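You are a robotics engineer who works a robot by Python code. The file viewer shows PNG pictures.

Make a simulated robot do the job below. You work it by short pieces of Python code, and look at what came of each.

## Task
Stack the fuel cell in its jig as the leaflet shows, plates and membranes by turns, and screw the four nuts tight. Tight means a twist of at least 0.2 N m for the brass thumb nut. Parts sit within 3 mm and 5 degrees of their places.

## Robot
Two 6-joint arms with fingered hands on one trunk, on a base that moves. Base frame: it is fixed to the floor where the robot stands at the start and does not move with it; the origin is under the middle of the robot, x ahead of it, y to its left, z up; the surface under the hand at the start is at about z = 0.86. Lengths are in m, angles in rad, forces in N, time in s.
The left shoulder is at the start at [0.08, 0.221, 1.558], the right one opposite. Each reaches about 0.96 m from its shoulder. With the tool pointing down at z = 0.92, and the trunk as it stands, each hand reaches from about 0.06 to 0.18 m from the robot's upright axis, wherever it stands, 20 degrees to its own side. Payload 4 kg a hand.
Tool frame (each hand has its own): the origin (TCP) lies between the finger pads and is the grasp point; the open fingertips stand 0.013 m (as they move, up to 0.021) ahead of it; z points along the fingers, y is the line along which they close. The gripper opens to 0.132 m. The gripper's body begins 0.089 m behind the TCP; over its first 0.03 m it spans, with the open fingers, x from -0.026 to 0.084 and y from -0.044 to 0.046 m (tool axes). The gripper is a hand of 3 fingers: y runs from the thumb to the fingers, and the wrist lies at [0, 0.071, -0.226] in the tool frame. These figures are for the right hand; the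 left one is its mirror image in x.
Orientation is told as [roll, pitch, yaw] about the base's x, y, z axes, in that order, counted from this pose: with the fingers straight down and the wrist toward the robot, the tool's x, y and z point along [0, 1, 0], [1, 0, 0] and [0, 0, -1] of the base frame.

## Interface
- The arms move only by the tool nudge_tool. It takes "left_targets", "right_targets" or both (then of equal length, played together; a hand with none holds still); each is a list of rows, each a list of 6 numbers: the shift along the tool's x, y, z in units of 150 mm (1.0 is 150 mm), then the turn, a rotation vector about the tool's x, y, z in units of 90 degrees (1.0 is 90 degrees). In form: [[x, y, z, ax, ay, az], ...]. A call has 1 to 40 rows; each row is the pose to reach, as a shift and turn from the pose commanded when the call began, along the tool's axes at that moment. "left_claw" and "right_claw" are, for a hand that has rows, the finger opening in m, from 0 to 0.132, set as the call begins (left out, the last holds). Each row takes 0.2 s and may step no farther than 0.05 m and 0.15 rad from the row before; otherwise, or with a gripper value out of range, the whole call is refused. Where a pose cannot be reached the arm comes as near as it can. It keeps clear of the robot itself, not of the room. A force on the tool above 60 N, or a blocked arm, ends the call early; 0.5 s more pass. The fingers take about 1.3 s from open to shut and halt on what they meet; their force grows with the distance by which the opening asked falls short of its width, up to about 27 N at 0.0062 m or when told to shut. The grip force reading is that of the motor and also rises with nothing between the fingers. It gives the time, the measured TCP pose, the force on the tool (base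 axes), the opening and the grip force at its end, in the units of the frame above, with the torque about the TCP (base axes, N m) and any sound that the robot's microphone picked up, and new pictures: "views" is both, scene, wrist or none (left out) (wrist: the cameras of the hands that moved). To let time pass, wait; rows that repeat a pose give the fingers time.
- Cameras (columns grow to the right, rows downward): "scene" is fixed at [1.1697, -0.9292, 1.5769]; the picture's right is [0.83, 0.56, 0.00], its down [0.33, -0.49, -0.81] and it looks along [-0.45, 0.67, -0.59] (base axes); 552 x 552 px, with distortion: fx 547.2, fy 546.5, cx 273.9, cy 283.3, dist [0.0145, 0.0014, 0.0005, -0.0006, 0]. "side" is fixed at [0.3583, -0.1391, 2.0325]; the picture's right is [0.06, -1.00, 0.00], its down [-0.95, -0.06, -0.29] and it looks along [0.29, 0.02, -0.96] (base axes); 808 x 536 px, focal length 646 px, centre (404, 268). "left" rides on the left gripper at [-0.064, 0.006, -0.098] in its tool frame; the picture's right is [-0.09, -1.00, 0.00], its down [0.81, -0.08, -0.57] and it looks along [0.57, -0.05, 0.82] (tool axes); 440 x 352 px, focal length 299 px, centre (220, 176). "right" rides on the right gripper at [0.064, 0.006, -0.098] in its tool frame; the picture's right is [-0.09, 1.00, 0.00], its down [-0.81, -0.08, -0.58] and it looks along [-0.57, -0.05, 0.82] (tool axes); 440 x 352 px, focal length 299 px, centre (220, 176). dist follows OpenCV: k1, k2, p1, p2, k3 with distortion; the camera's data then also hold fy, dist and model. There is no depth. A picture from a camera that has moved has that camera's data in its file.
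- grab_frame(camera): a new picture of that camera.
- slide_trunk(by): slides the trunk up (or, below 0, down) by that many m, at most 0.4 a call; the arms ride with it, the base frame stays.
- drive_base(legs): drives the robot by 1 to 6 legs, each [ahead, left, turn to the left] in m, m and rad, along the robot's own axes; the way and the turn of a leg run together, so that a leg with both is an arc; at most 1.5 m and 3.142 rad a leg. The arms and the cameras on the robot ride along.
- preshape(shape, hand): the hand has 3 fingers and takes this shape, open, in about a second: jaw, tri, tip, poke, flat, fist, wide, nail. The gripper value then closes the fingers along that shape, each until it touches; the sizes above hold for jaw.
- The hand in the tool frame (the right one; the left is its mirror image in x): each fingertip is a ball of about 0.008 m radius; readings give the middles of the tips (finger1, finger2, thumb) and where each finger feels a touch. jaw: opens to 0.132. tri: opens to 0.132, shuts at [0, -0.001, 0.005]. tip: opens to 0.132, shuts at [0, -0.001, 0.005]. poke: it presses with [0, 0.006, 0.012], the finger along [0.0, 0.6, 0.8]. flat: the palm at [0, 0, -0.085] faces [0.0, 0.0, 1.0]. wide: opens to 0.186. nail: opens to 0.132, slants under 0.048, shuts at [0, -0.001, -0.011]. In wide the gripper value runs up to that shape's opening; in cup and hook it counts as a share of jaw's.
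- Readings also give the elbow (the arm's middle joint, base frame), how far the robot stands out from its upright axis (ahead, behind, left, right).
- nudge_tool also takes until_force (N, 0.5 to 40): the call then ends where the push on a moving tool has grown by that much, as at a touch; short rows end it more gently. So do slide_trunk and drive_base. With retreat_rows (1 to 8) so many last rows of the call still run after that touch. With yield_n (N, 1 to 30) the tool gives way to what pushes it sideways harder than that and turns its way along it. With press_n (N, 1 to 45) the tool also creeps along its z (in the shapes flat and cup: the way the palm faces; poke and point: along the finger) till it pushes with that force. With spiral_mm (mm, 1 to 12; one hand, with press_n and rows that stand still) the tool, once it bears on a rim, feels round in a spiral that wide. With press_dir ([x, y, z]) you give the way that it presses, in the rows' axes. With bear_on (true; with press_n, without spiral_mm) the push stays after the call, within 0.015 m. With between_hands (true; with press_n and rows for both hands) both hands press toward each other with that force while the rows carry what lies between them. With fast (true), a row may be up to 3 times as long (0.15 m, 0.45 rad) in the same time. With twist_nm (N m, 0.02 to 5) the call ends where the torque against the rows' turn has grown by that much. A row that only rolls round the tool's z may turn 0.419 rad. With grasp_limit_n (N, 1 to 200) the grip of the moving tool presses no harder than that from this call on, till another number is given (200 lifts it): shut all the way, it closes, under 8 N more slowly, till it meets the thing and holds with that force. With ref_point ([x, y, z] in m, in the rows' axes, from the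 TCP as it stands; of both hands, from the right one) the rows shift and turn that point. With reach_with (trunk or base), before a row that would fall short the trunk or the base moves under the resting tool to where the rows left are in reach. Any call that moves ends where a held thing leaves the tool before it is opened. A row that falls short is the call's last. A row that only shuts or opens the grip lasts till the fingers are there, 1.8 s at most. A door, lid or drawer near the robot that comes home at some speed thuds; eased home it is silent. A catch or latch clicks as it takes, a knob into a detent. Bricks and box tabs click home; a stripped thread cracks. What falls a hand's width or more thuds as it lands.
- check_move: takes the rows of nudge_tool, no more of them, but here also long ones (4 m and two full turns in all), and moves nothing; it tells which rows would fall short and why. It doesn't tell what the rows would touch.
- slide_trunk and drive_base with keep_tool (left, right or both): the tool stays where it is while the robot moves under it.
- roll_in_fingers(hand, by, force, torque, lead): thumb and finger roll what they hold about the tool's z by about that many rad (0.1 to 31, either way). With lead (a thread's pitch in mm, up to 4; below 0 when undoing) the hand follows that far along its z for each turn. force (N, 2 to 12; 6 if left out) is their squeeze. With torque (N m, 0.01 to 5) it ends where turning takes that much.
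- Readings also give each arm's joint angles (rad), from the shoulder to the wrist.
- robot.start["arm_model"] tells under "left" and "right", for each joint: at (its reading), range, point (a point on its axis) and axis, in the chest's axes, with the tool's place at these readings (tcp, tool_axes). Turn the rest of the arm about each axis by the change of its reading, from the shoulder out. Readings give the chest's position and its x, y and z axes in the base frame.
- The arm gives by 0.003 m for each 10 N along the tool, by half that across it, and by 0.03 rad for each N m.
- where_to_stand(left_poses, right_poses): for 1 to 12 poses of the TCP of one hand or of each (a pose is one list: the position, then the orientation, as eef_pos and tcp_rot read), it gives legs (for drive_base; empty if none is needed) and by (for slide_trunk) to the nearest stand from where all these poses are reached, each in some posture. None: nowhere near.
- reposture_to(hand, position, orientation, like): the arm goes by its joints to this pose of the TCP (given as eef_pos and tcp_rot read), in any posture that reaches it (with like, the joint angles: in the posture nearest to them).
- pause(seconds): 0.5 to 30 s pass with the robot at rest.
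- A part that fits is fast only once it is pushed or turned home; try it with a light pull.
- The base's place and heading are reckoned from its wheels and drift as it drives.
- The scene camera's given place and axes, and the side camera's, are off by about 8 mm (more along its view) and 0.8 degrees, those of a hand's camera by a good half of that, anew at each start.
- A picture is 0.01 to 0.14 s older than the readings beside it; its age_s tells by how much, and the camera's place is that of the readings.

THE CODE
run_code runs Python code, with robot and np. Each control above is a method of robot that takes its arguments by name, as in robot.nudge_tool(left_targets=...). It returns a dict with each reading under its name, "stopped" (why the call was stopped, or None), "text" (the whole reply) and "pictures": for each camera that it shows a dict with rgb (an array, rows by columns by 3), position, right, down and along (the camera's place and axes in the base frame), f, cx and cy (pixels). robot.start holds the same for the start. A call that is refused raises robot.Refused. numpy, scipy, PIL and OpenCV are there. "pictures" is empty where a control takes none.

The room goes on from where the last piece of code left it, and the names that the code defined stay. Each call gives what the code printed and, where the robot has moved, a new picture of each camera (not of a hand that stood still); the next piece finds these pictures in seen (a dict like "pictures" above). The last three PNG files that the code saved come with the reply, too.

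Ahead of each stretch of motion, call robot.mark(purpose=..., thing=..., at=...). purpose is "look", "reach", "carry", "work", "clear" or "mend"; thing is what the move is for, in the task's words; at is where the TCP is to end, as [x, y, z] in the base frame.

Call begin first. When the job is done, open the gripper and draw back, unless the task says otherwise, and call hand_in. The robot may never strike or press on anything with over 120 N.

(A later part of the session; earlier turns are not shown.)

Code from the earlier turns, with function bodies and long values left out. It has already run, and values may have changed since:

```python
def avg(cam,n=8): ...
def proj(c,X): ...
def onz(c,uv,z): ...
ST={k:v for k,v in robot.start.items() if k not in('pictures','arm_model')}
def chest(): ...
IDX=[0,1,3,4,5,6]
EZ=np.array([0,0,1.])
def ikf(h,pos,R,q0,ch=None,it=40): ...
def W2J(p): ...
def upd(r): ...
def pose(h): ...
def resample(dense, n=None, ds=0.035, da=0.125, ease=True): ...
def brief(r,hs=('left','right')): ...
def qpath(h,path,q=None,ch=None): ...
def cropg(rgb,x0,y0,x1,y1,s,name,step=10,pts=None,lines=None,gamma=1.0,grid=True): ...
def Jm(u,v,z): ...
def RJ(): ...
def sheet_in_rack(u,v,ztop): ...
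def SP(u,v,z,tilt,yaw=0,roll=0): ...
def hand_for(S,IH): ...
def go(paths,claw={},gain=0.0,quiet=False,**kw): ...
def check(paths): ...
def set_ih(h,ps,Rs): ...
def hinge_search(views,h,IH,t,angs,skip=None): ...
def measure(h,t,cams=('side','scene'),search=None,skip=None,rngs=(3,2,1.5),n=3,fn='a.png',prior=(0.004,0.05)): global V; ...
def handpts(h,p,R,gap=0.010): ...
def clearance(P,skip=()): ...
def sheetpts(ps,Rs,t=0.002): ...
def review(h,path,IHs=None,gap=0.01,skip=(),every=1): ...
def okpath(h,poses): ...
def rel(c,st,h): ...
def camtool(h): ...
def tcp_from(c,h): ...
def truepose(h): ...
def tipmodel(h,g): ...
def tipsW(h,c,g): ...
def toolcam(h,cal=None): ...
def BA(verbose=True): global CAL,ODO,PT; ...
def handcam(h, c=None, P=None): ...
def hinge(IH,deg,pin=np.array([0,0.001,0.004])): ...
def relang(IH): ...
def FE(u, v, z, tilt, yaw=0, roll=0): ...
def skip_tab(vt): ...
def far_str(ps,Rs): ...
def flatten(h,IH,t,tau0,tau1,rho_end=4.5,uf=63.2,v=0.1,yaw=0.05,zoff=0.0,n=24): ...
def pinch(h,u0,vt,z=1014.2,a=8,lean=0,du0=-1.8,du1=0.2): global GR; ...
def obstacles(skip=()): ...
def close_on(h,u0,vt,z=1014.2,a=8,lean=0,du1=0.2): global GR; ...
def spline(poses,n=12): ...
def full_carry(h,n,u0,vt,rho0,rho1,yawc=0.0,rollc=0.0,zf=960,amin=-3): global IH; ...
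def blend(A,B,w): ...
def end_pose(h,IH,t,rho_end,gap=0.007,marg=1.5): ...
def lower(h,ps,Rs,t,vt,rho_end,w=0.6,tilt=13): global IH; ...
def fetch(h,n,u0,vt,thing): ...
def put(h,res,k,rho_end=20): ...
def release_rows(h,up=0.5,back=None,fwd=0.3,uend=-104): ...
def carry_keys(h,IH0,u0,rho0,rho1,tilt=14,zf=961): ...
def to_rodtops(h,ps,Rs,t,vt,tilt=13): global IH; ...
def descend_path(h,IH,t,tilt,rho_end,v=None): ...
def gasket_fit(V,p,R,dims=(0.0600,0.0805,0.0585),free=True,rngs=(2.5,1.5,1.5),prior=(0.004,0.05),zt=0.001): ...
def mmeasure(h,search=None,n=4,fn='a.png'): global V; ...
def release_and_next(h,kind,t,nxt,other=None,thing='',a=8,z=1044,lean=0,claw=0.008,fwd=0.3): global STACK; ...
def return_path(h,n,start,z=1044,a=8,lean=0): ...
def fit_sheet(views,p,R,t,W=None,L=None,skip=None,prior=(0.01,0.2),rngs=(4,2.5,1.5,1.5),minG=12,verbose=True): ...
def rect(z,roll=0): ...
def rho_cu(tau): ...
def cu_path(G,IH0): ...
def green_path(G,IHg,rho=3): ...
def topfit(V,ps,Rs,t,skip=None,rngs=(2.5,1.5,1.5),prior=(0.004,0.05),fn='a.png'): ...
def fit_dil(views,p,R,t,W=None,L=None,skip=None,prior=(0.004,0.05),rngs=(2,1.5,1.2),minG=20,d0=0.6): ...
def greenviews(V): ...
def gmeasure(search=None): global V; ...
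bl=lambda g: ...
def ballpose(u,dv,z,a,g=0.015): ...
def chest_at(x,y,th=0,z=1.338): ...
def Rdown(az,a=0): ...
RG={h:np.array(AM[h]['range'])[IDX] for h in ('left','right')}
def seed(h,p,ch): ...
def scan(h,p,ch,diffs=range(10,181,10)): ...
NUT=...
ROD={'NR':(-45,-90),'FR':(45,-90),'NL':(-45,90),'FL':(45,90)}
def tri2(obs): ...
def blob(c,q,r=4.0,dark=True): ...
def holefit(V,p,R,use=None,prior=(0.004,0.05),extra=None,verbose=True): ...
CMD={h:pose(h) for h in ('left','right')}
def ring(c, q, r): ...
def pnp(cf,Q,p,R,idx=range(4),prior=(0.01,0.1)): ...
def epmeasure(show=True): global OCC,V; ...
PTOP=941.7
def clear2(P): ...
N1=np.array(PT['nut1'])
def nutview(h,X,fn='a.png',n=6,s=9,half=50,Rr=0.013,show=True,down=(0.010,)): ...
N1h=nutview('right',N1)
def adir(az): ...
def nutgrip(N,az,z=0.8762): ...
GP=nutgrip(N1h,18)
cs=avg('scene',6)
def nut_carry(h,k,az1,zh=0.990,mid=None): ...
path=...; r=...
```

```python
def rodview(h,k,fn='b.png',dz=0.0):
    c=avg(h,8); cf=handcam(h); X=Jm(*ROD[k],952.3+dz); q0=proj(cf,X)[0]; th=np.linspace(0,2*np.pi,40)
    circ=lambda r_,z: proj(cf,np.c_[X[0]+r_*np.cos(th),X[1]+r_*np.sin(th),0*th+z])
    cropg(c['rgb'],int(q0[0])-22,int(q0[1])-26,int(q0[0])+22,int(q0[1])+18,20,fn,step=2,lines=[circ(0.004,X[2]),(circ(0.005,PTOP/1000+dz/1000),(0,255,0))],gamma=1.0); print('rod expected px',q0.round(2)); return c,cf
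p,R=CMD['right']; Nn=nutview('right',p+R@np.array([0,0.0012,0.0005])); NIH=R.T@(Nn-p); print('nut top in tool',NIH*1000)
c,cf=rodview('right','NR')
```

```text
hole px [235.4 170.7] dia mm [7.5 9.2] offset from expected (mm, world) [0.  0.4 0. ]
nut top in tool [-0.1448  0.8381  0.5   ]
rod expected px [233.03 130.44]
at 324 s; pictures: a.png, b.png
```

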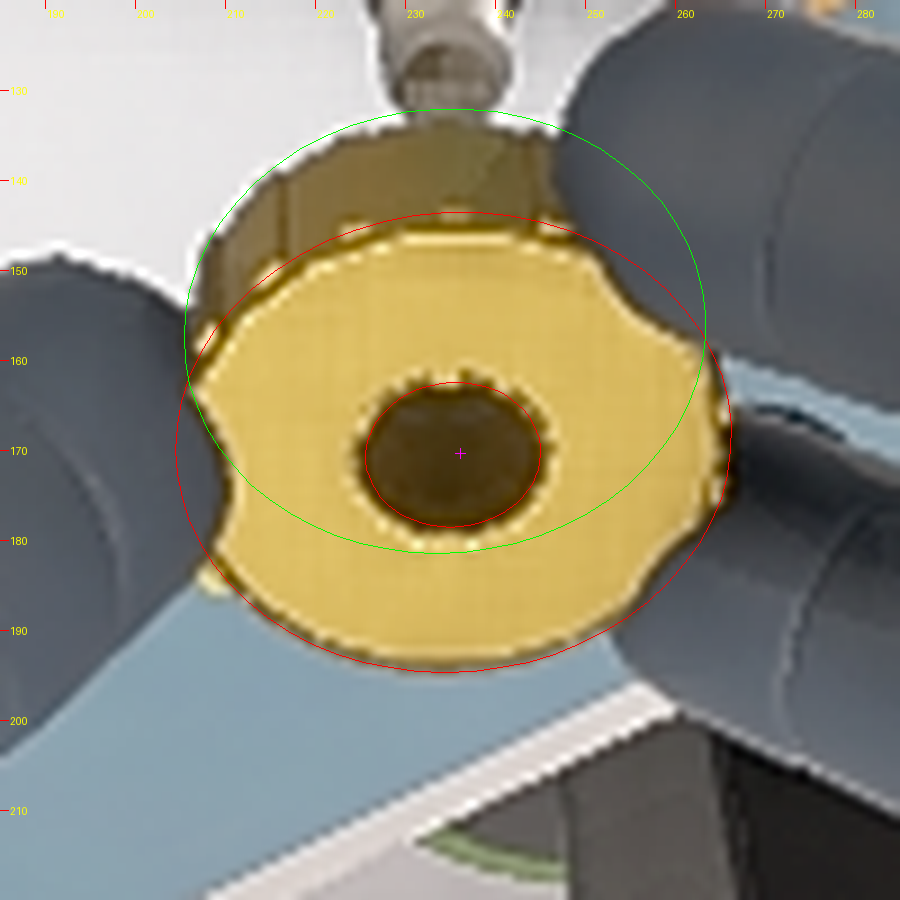

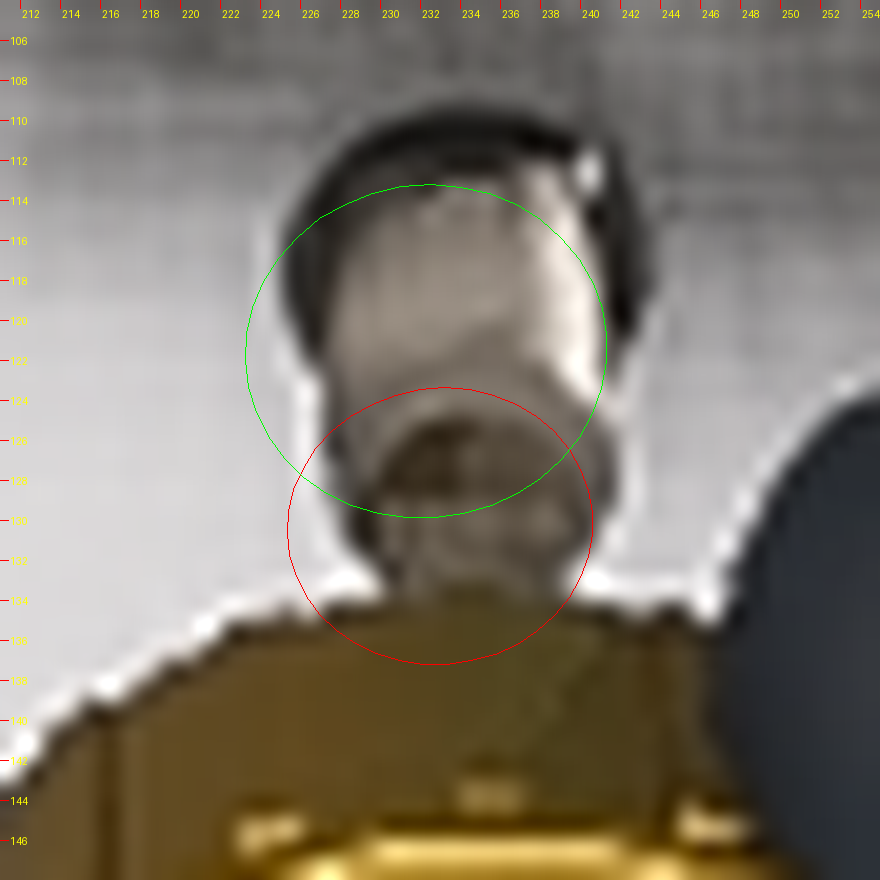

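```python
RT_=onz(cf,(234.8,129.6),0.9523); print((RT_-Jm(*ROD['NR'],952.3))*1000)
def nut_down(h,RT_,NIH,zs=(0.982,0.975,0.971,0.969,0.9675,0.966,0.9645,0.963,0.9615,0.960),f=2.0):
    R=CMD[h][1]; xy=(RT_-R@NIH)[:2]
    r=go({h:[(np.r_[xy,z],R) for z in zs]},until_force=f); return r,xy
r,xy=nut_down('right',RT_,NIH)
print('target xy',xy,'now',CMD['right'][0])
p,R=CMD['right']; Nn=nutview('right',p+R@NIH)
cs=avg('scene',8); cropg(cs['rgb'],235,230,295,285,14,'b.png',gamma=0.8)
```

```text
[ 0.0096 -1.0343  0.    ]
t 326.4 stopped: stopped in row 10 (right hand): the force on the tool changed by as much as was asked; the commanded pose now lies on the row's line, as far along as the tool got
  right J [-44.4 -91.3 962.7] err [ 0.1 -1.   2.7] [-0.05 -0.1  -0.01] F [-0.5, 0.3, 0.0] M [0.01, 0.04, 0.01] gap 0.0164 grip 7.0 q [-0.24  0.    2.05  0.55 -1.59  2.34]
  | right_touch: [[0.007, 0.0106, 0.0057], [-0.0066, 0.0105, 0.0054], [-0.0001, -0.0109, 0.0043]]
  | stopped in row 10 (right hand): the force on the tool changed by as much as was asked; the commanded pose now lies on the row's line, as far along as the tool got
target xy [ 0.6262 -0.1654] now [ 0.6264 -0.1663  0.9627]
hole px [235.8 170.8] dia mm [7.2 9.3] offset from expected (mm, world) [-0.1 -0.1  0. ]
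at 326 s; pictures: scene, right, side, a.png, b.png
```

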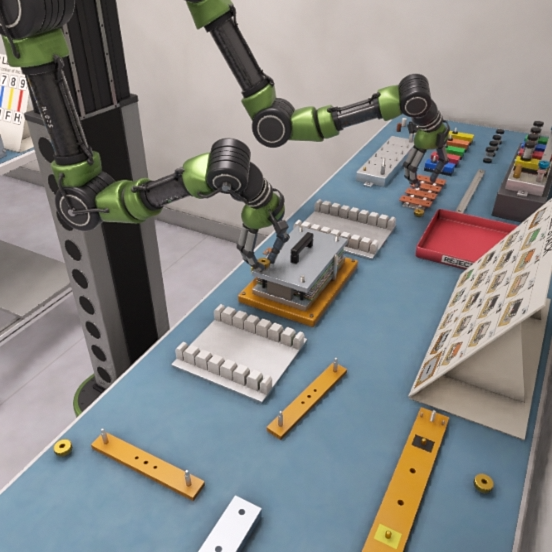

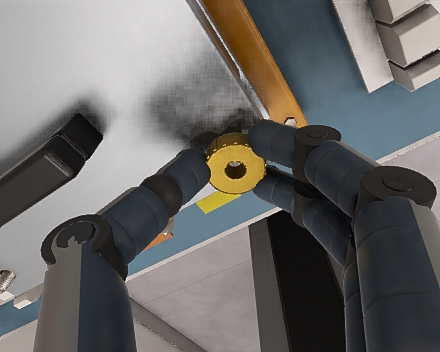

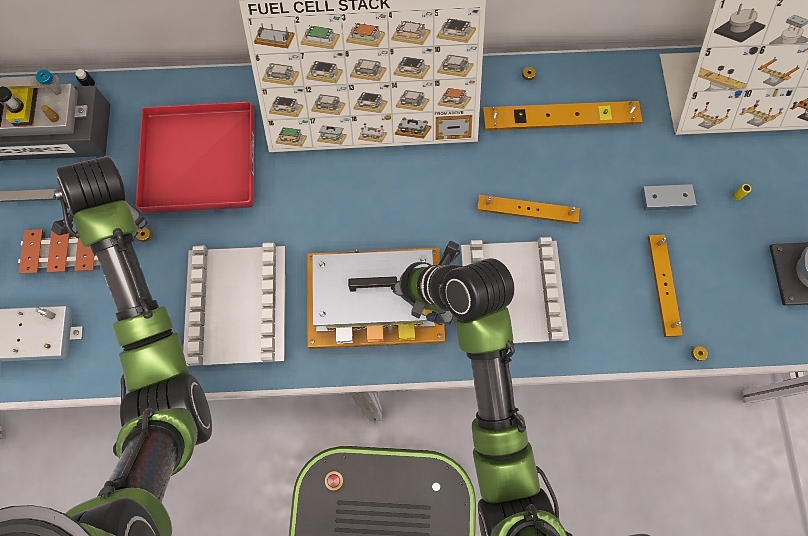

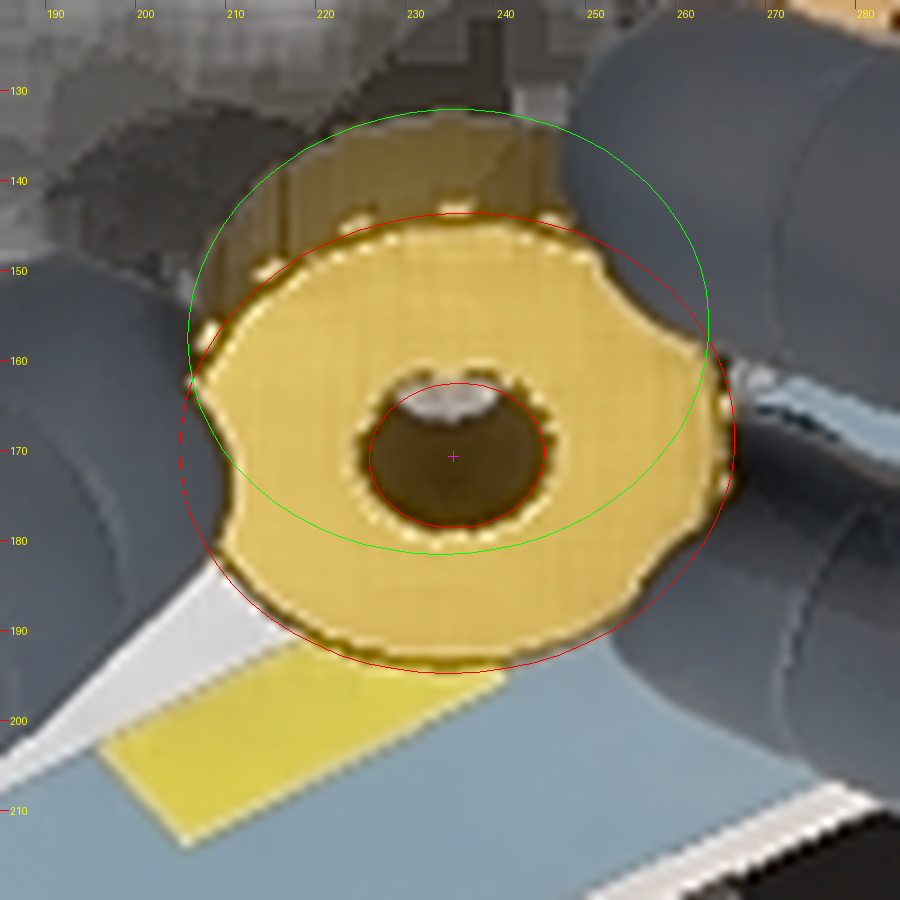

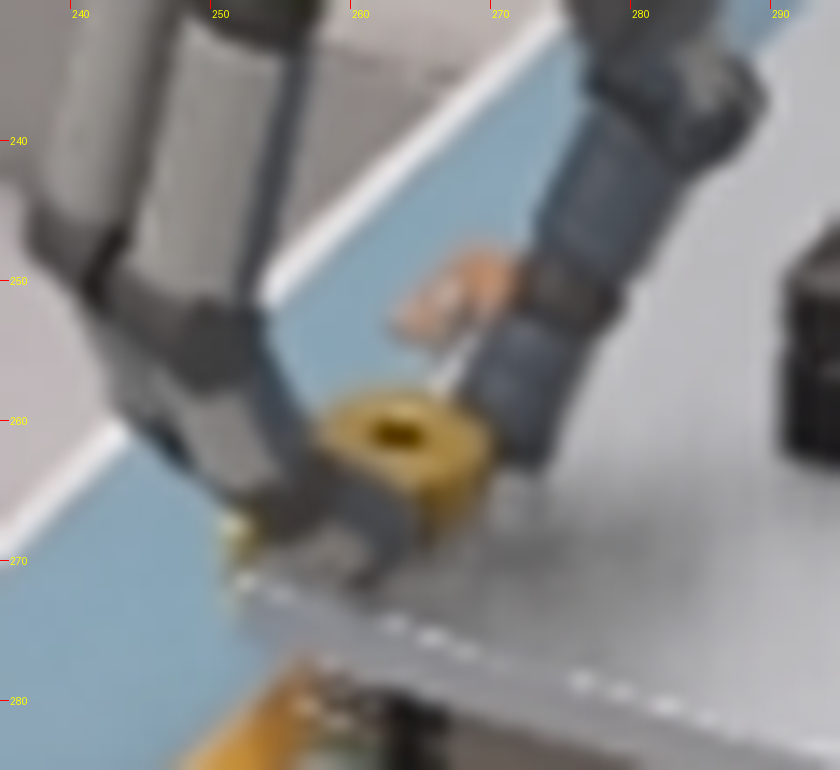

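```python
robot.mark(purpose="work",thing="first brass thumb nut",at=list(map(float,Jm(-45,-90,955))))
def roll(h,by,lead=1.25,torque=0.3,force=None):
    kw=dict(hand=h,by=by,lead=lead,torque=torque)
    if force: kw['force']=force
    z0=ST[h+'_eef_pos'][2]; r=upd(robot.roll_in_fingers(**kw)); CMD[h]=pose(h)
    o='left' if h=='right' else 'right'
    print('\n'.join(l for l in r['text'].split('\n') if not l.startswith((o,'chest','stands','trunk','robot x',h+'_elbow',h+'_shape'))))
    print('J',(W2J(CMD[h][0])*1000).round(1),'dz',round((CMD[h][0][2]-z0)*1000,1)); return r
r=roll('right',6.28)
p,R=CMD['right']; Nn=nutview('right',p+R@NIH)
```

```text
clock: 390.4
right_eef_pos: [0.6269, -0.1681, 0.9598]
right_tcp_rot: [-0.005, 0.0, -2.126]
right_ft_force: [-0.3, -0.3, 0.6]
right_mean force: [0.57, 0.07, -0.22]
right_moment: [0.01, 0.0, 0.01]
right_finger_gap: 0.0242
right_grip_force: 0.2
right_fingertips: [[0.0117, 0.0201, 0.0048], [-0.0121, 0.0203, 0.0054], [-0.0003, -0.0215, 0.0043]]
right_joint angles: [-0.26, -0.021, 0.0, 2.07, 0.459, -1.506, 2.492]
fingers rolled: 3.334
strokes: 8
J [-44.1 -93.2 959.8] dz -2.9
hole px [235.1 172.5] dia mm [7.2 9.5] offset from expected (mm, world) [-0.7  0.6  0. ]
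at 390 s; pictures: scene, right, side, a.png
```

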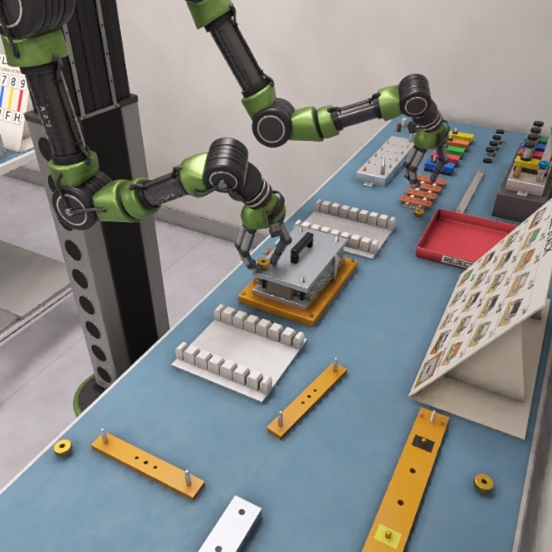

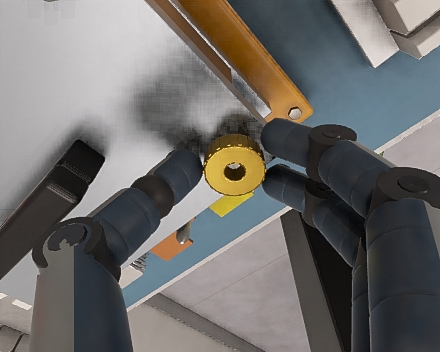

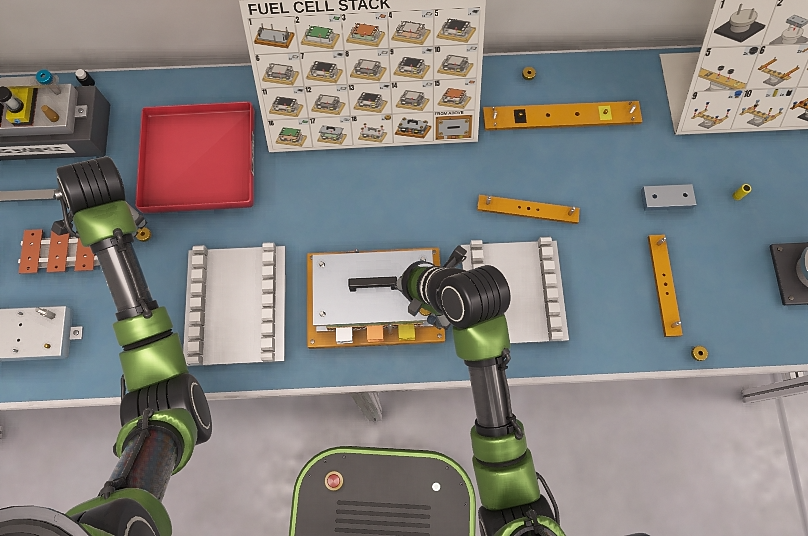

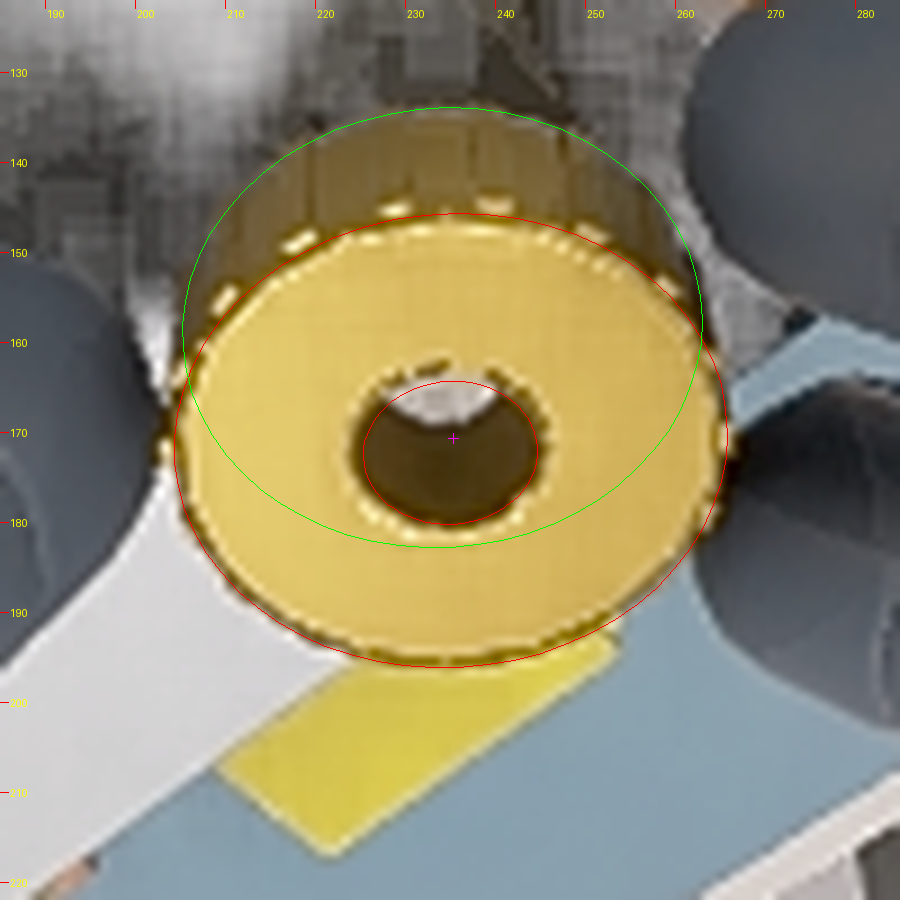

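```python
def azrange(h,p,ch,marg=0.08):
    q0,az=seed(h,p,ch); q0,e=ikf(h,p,Rdown(az+35),q0,ch,it=100); res=[]
    for sg in (-1,1):
        q=q0.copy(); last=35; why=''
        for d in np.arange(35,35+sg*340,sg*3):
            q,e=ikf(h,p,Rdown(az+d),q,ch,it=60); m=np.minimum(q[IDX]-RG[h][:,0],RG[h][:,1]-q[IDX])
            if e>1e-3 or m.min()<marg: why='reach' if e>1e-3 else 'j%d'%m.argmin(); break
            last=d
        res.append((round(az+last),why))
    return res,res[1][0]-res[0][0]
bx,by_,bth=ST['robot x, y, heading']
for zc in (1.438,1.48,1.52,1.55,1.58):
    ch=chest_at(bx,by_,bth,zc); print(zc)
    for h,k in [('right','NR'),('left','FL'),('right','NL'),('left','NL'),('right','FR')]:
        print('   ',h,k,azrange(h,Jm(*ROD[k],957),ch))
    for h,k in [('left',2),('right',3)]: print('   ',h,'nut',k,azrange(h,NUT[k],ch))
```

```text
1.438
    right NR ([(36, 'j5'), (102, 'j4')], 66)
    left FL ([(2, 'j5'), (74, 'j4')], 72)
    right NL ([(57, 'j5'), (132, 'j4')], 75)
    left NL ([(-2, 'j5'), (64, 'j4')], 66)
    right FR ([(33, 'j5'), (108, 'j4')], 75)
    left nut 2 ([(38, 'j5'), (179, 'reach')], 141)
    right nut 3 ([(-34, 'j5'), (59, 'j4')], 93)
1.48
    right NR ([(33, 'j5'), (111, 'j4')], 78)
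    left FL ([(-1, 'j5'), (83, 'j4')], 84)
    right NL ([(54, 'j5'), (141, 'j4')], 87)
    left NL ([(-5, 'j5'), (70, 'j4')], 75)
    right FR ([(30, 'j5'), (117, 'j4')], 87)
    left nut 2 ([(38, 'j5'), (146, 'reach')], 108)
    right nut 3 ([(-34, 'j5'), (71, 'j4')], 105)
1.52
    right NR ([(33, 'j5'), (120, 'j4')], 87)
    left FL ([(-1, 'j5'), (89, 'j4')], 90)
    right NL ([(54, 'j5'), (150, 'j4')], 96)
    left NL ([(-5, 'j5'), (79, 'j4')], 84)
    right FR ([(30, 'j5'), (126, 'j4')], 96)
    left nut 2 ([(35, 'j5'), (122, 'reach')], 87)
    right nut 3 ([(-37, 'j5'), (92, 'j4')], 129)
1.55
    right NR ([(33, 'j5'), (126, 'j4')], 93)
    left FL ([(-1, 'j5'), (98, 'j4')], 99)
    right NL ([(54, 'j5'), (159, 'j4')], 105)
    left NL ([(-5, 'j5'), (85, 'j4')], 90)
    right FR ([(30, 'j5'), (135, 'j4')], 105)
    left nut 2 ([(35, 'j5'), (104, 'reach')], 69)
    right nut 3 ([(-37, 'j5'), (305, 'j5')], 342)
1.58
    right NR ([(33, 'j5'), (135, 'j4')], 102)
    left FL ([(-1, 'j5'), (107, 'j4')], 108)
    right NL ([(54, 'j5'), (171, 'j4')], 117)
    left NL ([(-5, 'j5'), (94, 'j4')], 99)
    right FR ([(30, 'j5'), (147, 'j4')], 117)
    left nut 2 ([(35, 'j5'), (83, 'reach')], 48)
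    right nut 3 ([(-37, 'j5'), (89, 'reach')], 126)
at 390 s; pictures: none, as the robot has not moved
```

```python
def fullscan(h,p,ch):
    q,az=seed(h,p,ch); q,e=ikf(h,p,Rdown(az+35),q,ch,it=100); M=[]
    for d in np.arange(15,346,5):
        q,e=ikf(h,p,Rdown(az+d),q,ch,it=80); m=np.minimum(q[IDX]-RG[h][:,0],RG[h][:,1]-q[IDX]); M.append(np.r_[m,e,q[3]])
    M=np.array(M); return 'wrist margin %.2f elbow min %.2f err %.4f j3 %.2f'%(M[:,4].min(),M[:,7].min(),M[:,6].max(),M[:,3].min())
for zc in (1.52,1.55,1.58):
    ch=chest_at(0,0,0,zc)
    for r_ in (0.42,0.45,0.47,0.49,0.51,0.53,0.55):
        p=np.array([0.077+r_*0.94,-0.224+r_*0.342,0.957]); print(zc,r_,azrange('right',p,ch,0.06)[1],fullscan('right',p,ch))
```

```text
1.52 0.42 90 wrist margin -0.40 elbow min 1.41 err 0.0000 j3 2.15
1.52 0.45 93 wrist margin -0.36 elbow min 1.29 err 0.0000 j3 2.15
1.52 0.47 93 wrist margin -0.33 elbow min 1.19 err 0.0000 j3 2.15
1.52 0.49 96 wrist margin -0.29 elbow min 1.08 err 0.0000 j3 2.16
1.52 0.51 99 wrist margin -0.24 elbow min 0.96 err 0.0000 j3 2.16
1.52 0.53 105 wrist margin -0.18 elbow min 0.82 err 0.0000 j3 2.16
1.52 0.55 111 wrist margin -0.09 elbow min 0.63 err 0.0000 j3 2.16
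1.55 0.42 96 wrist margin -0.31 elbow min 1.33 err 0.0000 j3 2.16
1.55 0.45 99 wrist margin -0.27 elbow min 1.19 err 0.0000 j3 2.16
1.55 0.47 102 wrist margin -0.23 elbow min 1.09 err 0.0000 j3 2.16
1.55 0.49 105 wrist margin -0.19 elbow min 0.97 err 0.0000 j3 2.16
1.55 0.51 111 wrist margin -0.13 elbow min 0.83 err 0.0000 j3 2.16
1.55 0.53 120 wrist margin -0.05 elbow min 0.65 err 0.0000 j3 2.16
1.55 0.55 339 wrist margin 0.09 elbow min 0.28 err 0.0000 j3 2.16
1.58 0.42 108 wrist margin -0.22 elbow min 1.22 err 0.0000 j3 2.16
1.58 0.45 111 wrist margin -0.17 elbow min 1.08 err 0.0000 j3 2.16
1.58 0.47 117 wrist margin -0.13 elbow min 0.97 err 0.0000 j3 2.16
1.58 0.49 120 wrist margin -0.08 elbow min 0.83 err 0.0000 j3 2.16
1.58 0.51 132 wrist margin -0.01 elbow min 0.66 err 0.0000 j3 2.16
1.58 0.53 342 wrist margin 0.13 elbow min 0.34 err 0.0000 j3 2.16
1.58 0.55 129 wrist margin 0.16 elbow min -0.84 err 0.0153 j3 0.41
at 390 s; pictures: none, as the robot has not moved
```

```python
def azof(R): return np.degrees(np.arctan2(-R[1,1],-R[0,1]))
pr,Rr=CMD['right']; AX=Nn.copy(); print('axis',AX,'az',azof(Rr))
before={h:pose(h)[0] for h in ('left','right')}
r=upd(robot.slide_trunk(by=0.14,keep_tool='both')); brief(r); print(r['chest position'],r['trunk travel left (down, up)'])
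print({h:((pose(h)[0]-before[h])*1000).round(1) for h in before})
CMD={h:pose(h) for h in ('left','right')}
p,R=CMD['right']; Nn=nutview('right',np.r_[AX[:2],0.9600]); print(Nn, R.T@(Nn-p)*1000)
print(azrange('right',Jm(-45,-90,957),chest()))
```

```text
axis [ 0.6257 -0.1681  0.9593] az 58.18917275518699
t 393.0 stopped: None
  left pos [0.7552 0.3804 0.9664] J [142.2 438.4 966.4] z-axis [ 0.006  0.003 -1.   ] F [0.4, -0.1, 0.4] M [0.01, 0.0, -0.01] gap 0.0396 grip 0.0 q [0.394, 0.36, 0.0, 1.187, -0.454, -0.984, -2.389]
  right pos [ 0.628  -0.1665  0.9586] J [-42.9 -91.7 958.6] z-axis [-0.004  0.003 -1.   ] F [0.0, 0.2, -0.1] M [-0.01, -0.01, -0.03] gap 0.0243 grip 0.1 q [-0.26, -0.079, 0.0, 1.716, 0.506, -1.141, 2.299]
[0.1705, -0.0987, 1.5772] [-0.831, 0.009]
{'left': array([ 0.2, -0.8, -1.5]), 'right': array([ 1.1,  1.6, -1.2])}
hole px [236.9 174.2] dia mm [6.8 9.8] offset from expected (mm, world) [1.1 0.8 0. ]
[ 0.6267 -0.1673  0.96  ] [-0.6528  1.3342 -1.3968]
([(33, 'j5'), (135, 'j4')], 102)
at 393 s; pictures: scene, side, a.png
```

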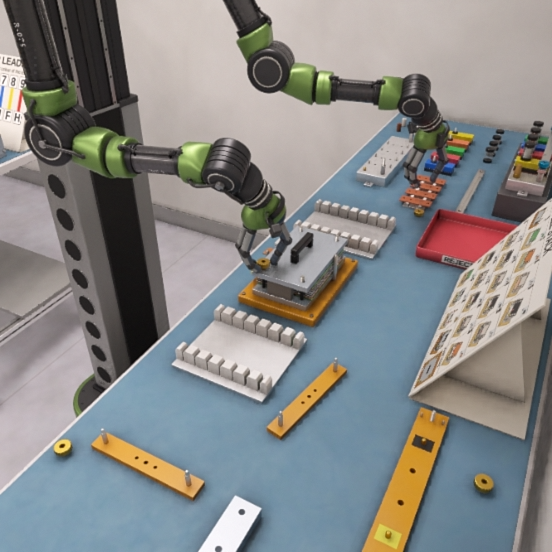

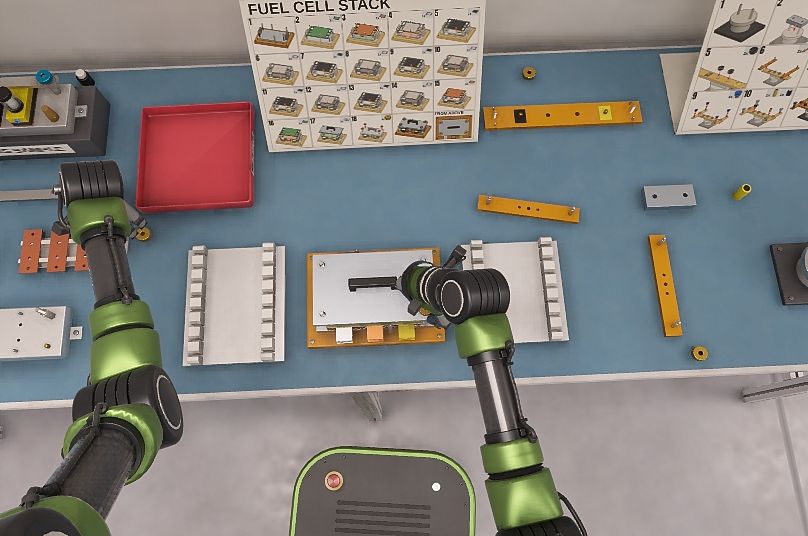

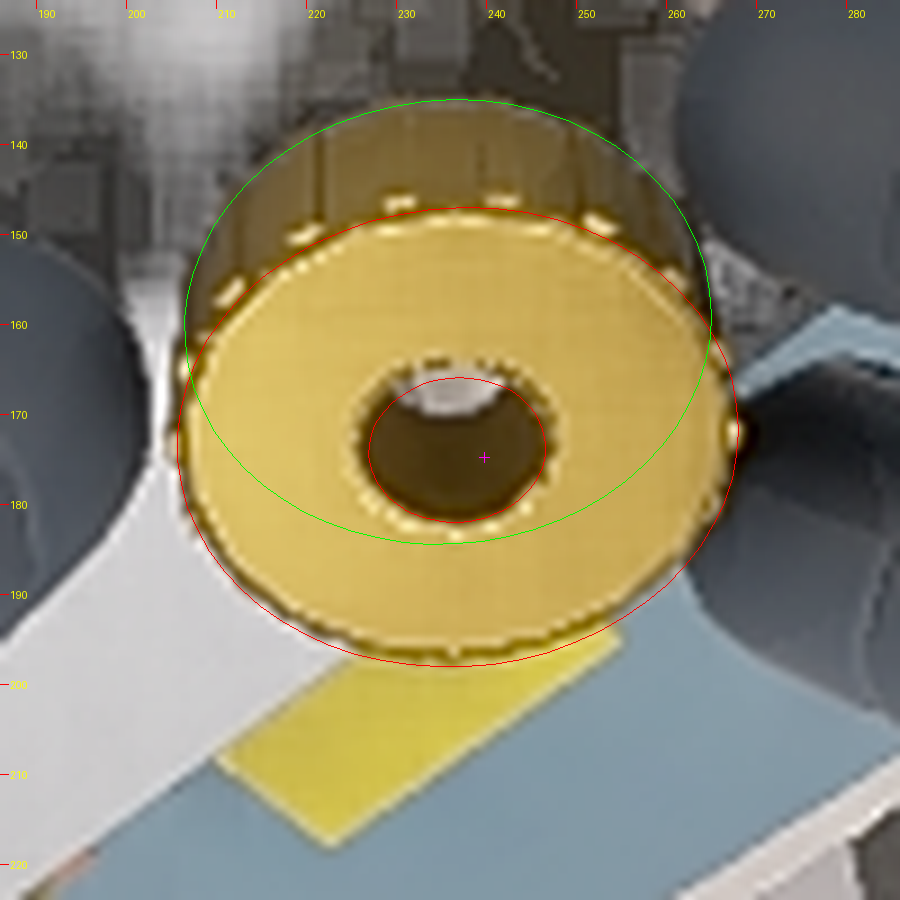

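```python
NS={'right':dict(ax=Nn[:2].copy(),z=0.9600,hi=130,lo=37,turned=0.0,nih=np.array([-0.00015,0.0009,0.0003]))}
def npose(h,az,z=None):
    s=NS[h]; R=Rdown(az); return np.r_[s['ax'],s['z'] if z is None else z]-R@s['nih'],R
def back(h,claw=0.031,to=None,quiet=True):
    s=NS[h]; a=azof(CMD[h][1]); to=s['hi'] if to is None else to; n=int(np.ceil(abs(to-a)/23.6))
    rows=[npose(h,x) for x in np.linspace(a,to,n+1)]
    return go({h:rows},claw={h:claw},quiet=quiet)
def stroke(h,twist=0.12,grip=8,step=23.6,to=None,quiet=True):
    s=NS[h]; a=azof(CMD[h][1]); to=s['lo'] if to is None else to; n=int(np.ceil((a-to)/step))
    rows=[CMD[h]]+[npose(h,x,s['z']-0.00125*(a-x)/360) for x in np.linspace(a,to,n+1)[1:]]
    r=go({h:rows},claw={h:0.0},grasp_limit_n=grip,twist_nm=twist,quiet=quiet)
    d=a-azof(pose(h)[1]); s['turned']+=d; s['z']-=0.00125*d/360
    print('   turned %.0f total %.0f'%(d,s['turned']),'F',r[h+'_ft_force'],'M',r[h+'_moment'],'grip',r[h+'_grip_force'],'gap',r[h+'_finger_gap'],'touch',r.get(h+'_touch'))
    return r
try:
    r=back('right',quiet=False)
    Nb=nutview('right',np.r_[NS['right']['ax'],NS['right']['z']])
except robot.Refused as e: print('refused',e)
```

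```text
t 394.6 stopped: None
  right J [-45.7 -90.1 960.4] err [-1.1  1.4  0.1] [ 0.11  0.14 -0.08] F [-0.1, 0.2, -0.6] M [-0.01, 0.0, 0.03] gap 0.0299 grip 0.0 q [-0.23  0.13  1.48  0.65 -1.9   1.23]
hole px [237.1 170.9] dia mm [7.8 9.1] offset from expected (mm, world) [ 0.4 -0.5  0. ]
at 395 s; pictures: scene, right, side, a.png
```

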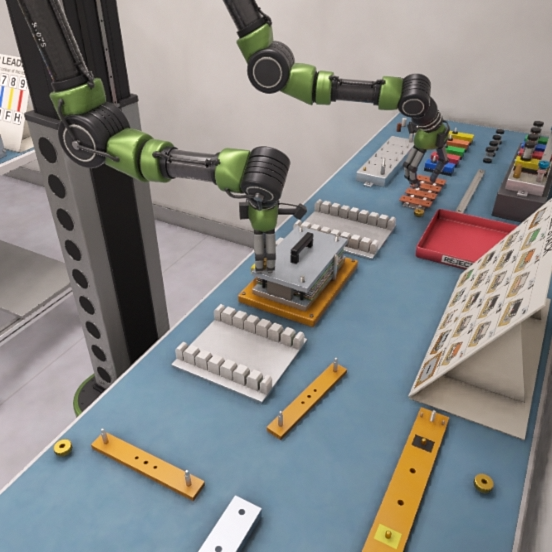

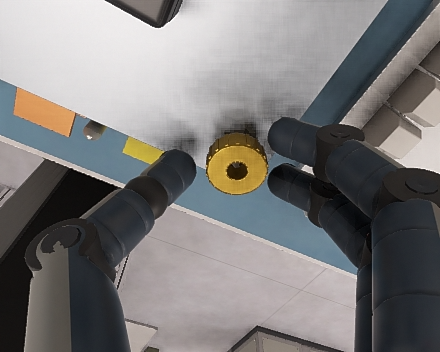

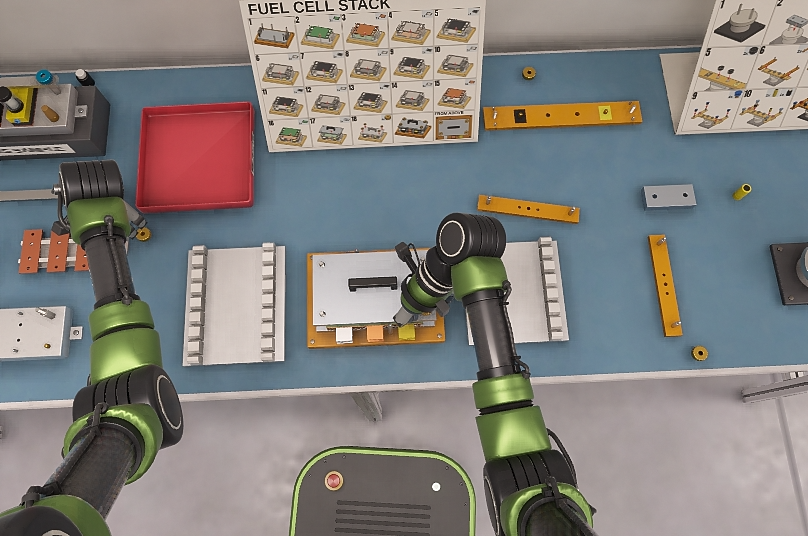

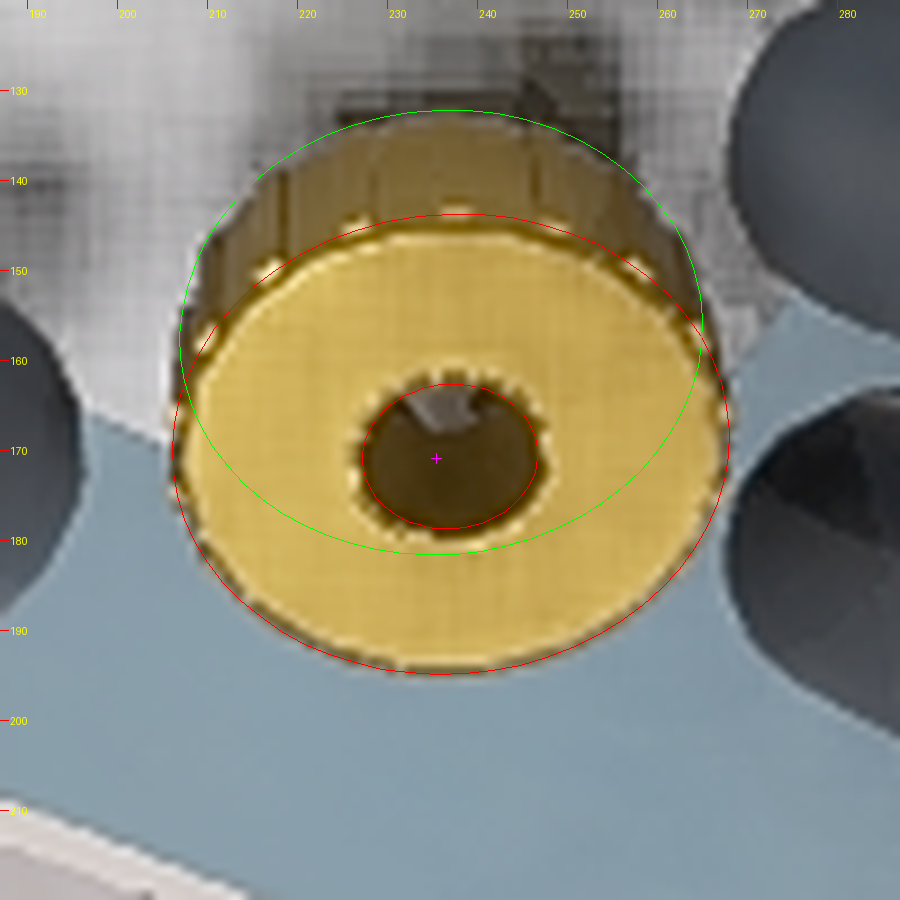

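```python
NS['right']['ax']=NS['right']['ax']+np.array([0.0002,-0.0003])
r=stroke('right',quiet=False,grip=10)
Nb=nutview('right',np.r_[NS['right']['ax'],NS['right']['z']])
```

```text
t 397.0 stopped: None
  right J [-43.7 -92.2 961. ] err [-0.5  0.1  1. ] [-0.01 -0.21 -0.18] F [1.5, 0.1, 0.5] M [-0.01, -0.01, 0.06] gap 0.0169 grip 9.7 q [-0.33 -0.12  1.76  0.24 -0.98  2.77]
  | right_touch: [[0.007, 0.012, 0.0044], [-0.0075, 0.0098, 0.0041], [0.0014, -0.0108, 0.0041]]
   turned 93 total 93 F [1.5, 0.1, 0.5] M [-0.01, -0.01, 0.06] grip 9.7 gap 0.0169 touch [[0.007, 0.012, 0.0044], [-0.0075, 0.0098, 0.0041], [0.0014, -0.0108, 0.0041]]
hole px [235.5 172.2] dia mm [6.7 9.8] offset from expected (mm, world) [-0.3  0.5  0. ]
at 397 s; pictures: scene, right, side, a.png
```

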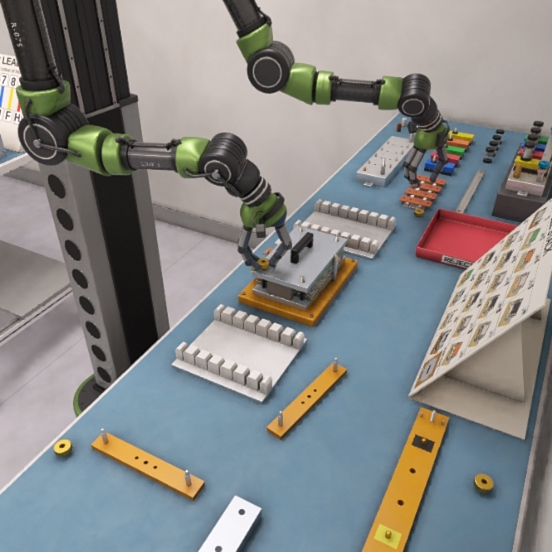

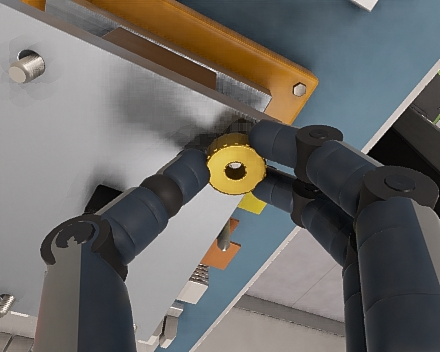

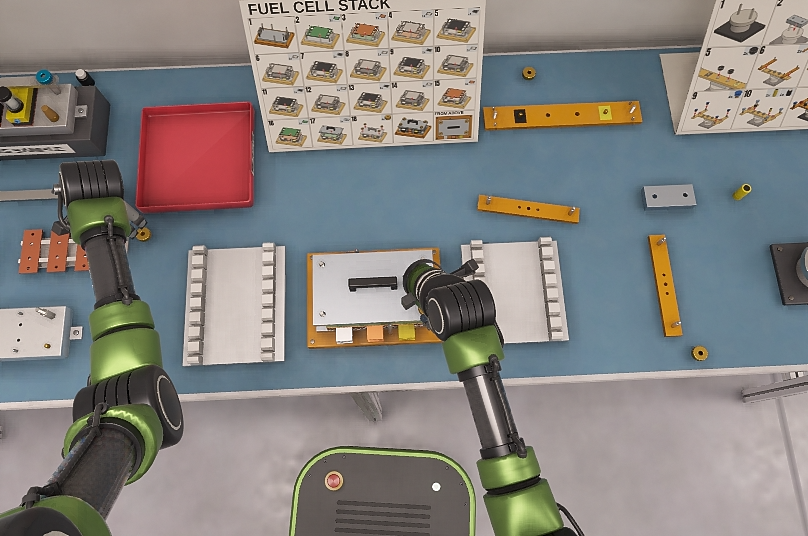

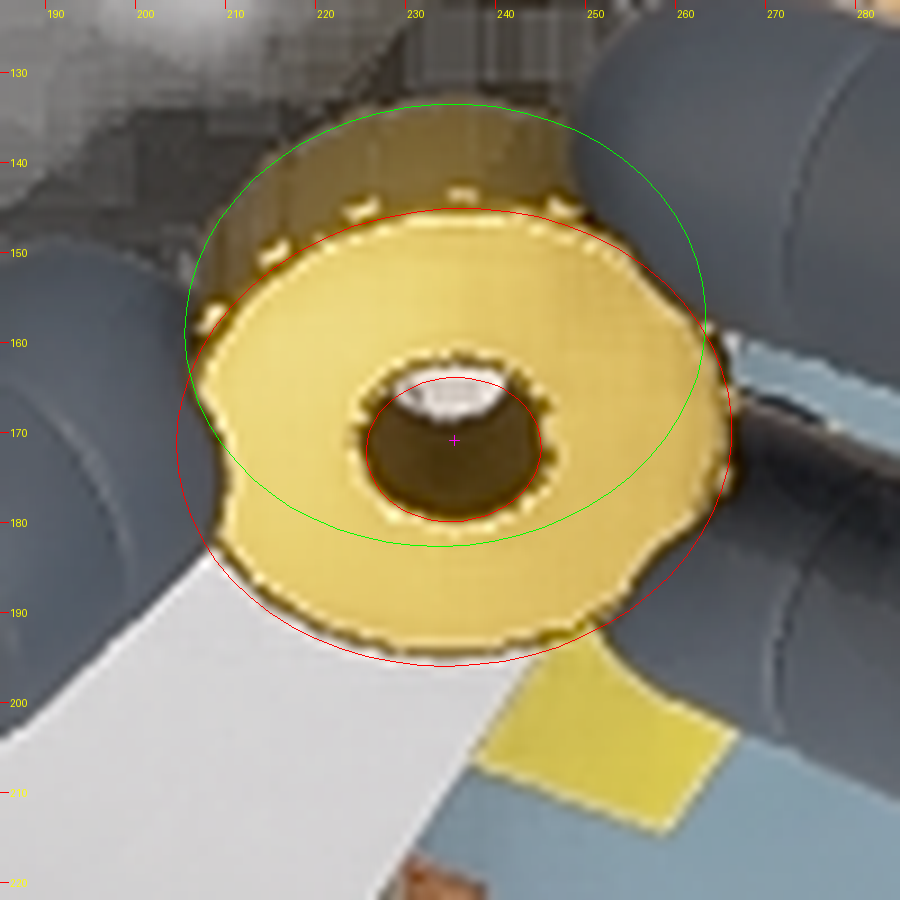

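```python
def rundown(h,n,twist=0.12,grip=10,mstop=0.13):
    for i in range(n):
        r=back(h)
        if r['stopped']: return r
        r=stroke(h,twist=twist,grip=grip)
        if r['stopped'] or r[h+'_moment'][2]>mstop or len([x for x in r.get(h+'_touch',[]) if isinstance(x,list)])<2: return r
    return r
r=rundown('right',6)
Nb=nutview('right',np.r_[NS['right']['ax'],NS['right']['z']]); print(NS)
```

```text
t 399.6 stopped: None
t 402.1 stopped: None
   turned 93 total 186 F [0.5, 1.2, 0.8] M [0.02, 0.01, 0.02] grip 9.8 gap 0.0171 touch [[0.0075, 0.0119, 0.0051], [-0.0079, 0.0101, 0.0049], [0.0014, -0.0111, 0.0043]]
t 404.6 stopped: None
t 406.6 stopped: None
   turned 93 total 280 F [2.4, 0.5, -0.5] M [0.0, 0.02, 0.06] grip 10.6 gap 0.016 touch [[0.0077, 0.0119, 0.0049], [-0.0081, 0.0106, 0.005], [0.0002, -0.0102, 0.0045]]
t 409.2 stopped: None
t 412.0 stopped: None
   turned 93 total 373 F [2.3, 1.3, -0.5] M [0.0, 0.03, 0.06] grip 10.0 gap 0.015 touch [[0.0064, 0.0103, 0.0052], [-0.006, 0.0108, 0.005], [-0.0006, -0.0095, 0.0052]]
t 415.0 stopped: None
t 417.5 stopped: None
   turned 93 total 466 F [-1.6, 2.6, -0.5] M [0.02, 0.0, -0.01] grip 9.9 gap 0.0161 touch [[0.0073, 0.0099, 0.0059], [-0.0073, 0.0103, 0.005], [0.0001, -0.0118, 0.0043]]
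t 420.0 stopped: None
t 422.0 stopped: None
   turned 93 total 559 F [0.6, 1.1, 0.2] M [-0.02, 0.0, 0.0] grip 9.9 gap 0.0155 touch [[0.0068, 0.0112, 0.0046], [-0.0076, 0.0098, 0.0054], [-0.001, -0.0107, 0.0037]]
t 424.5 stopped: None
t 426.5 stopped: None
   turned 93 total 652 F [1.0, 3.6, 0.4] M [0.01, -0.01, 0.01] grip 9.6 gap 0.0152 touch [[0.0071, 0.011, 0.0046], [-0.0075, 0.0108, 0.0044], [-0.0001, -0.0116, 0.0044]]
hole px [235.3 169.9] dia mm [7.7 9.3] offset from expected (mm, world) [ 0.4 -0.4  0. ]
{'right': {'ax': array([ 0.6269, -0.1676]), 'z': np.float64(0.9577361507217889), 'hi': 130, 'lo': 37, 'turned': np.float64(651.9885921247837), 'nih': array([-0.0001,  0.0009,  0.0003])}}
at 427 s; pictures: scene, side, a.png
```

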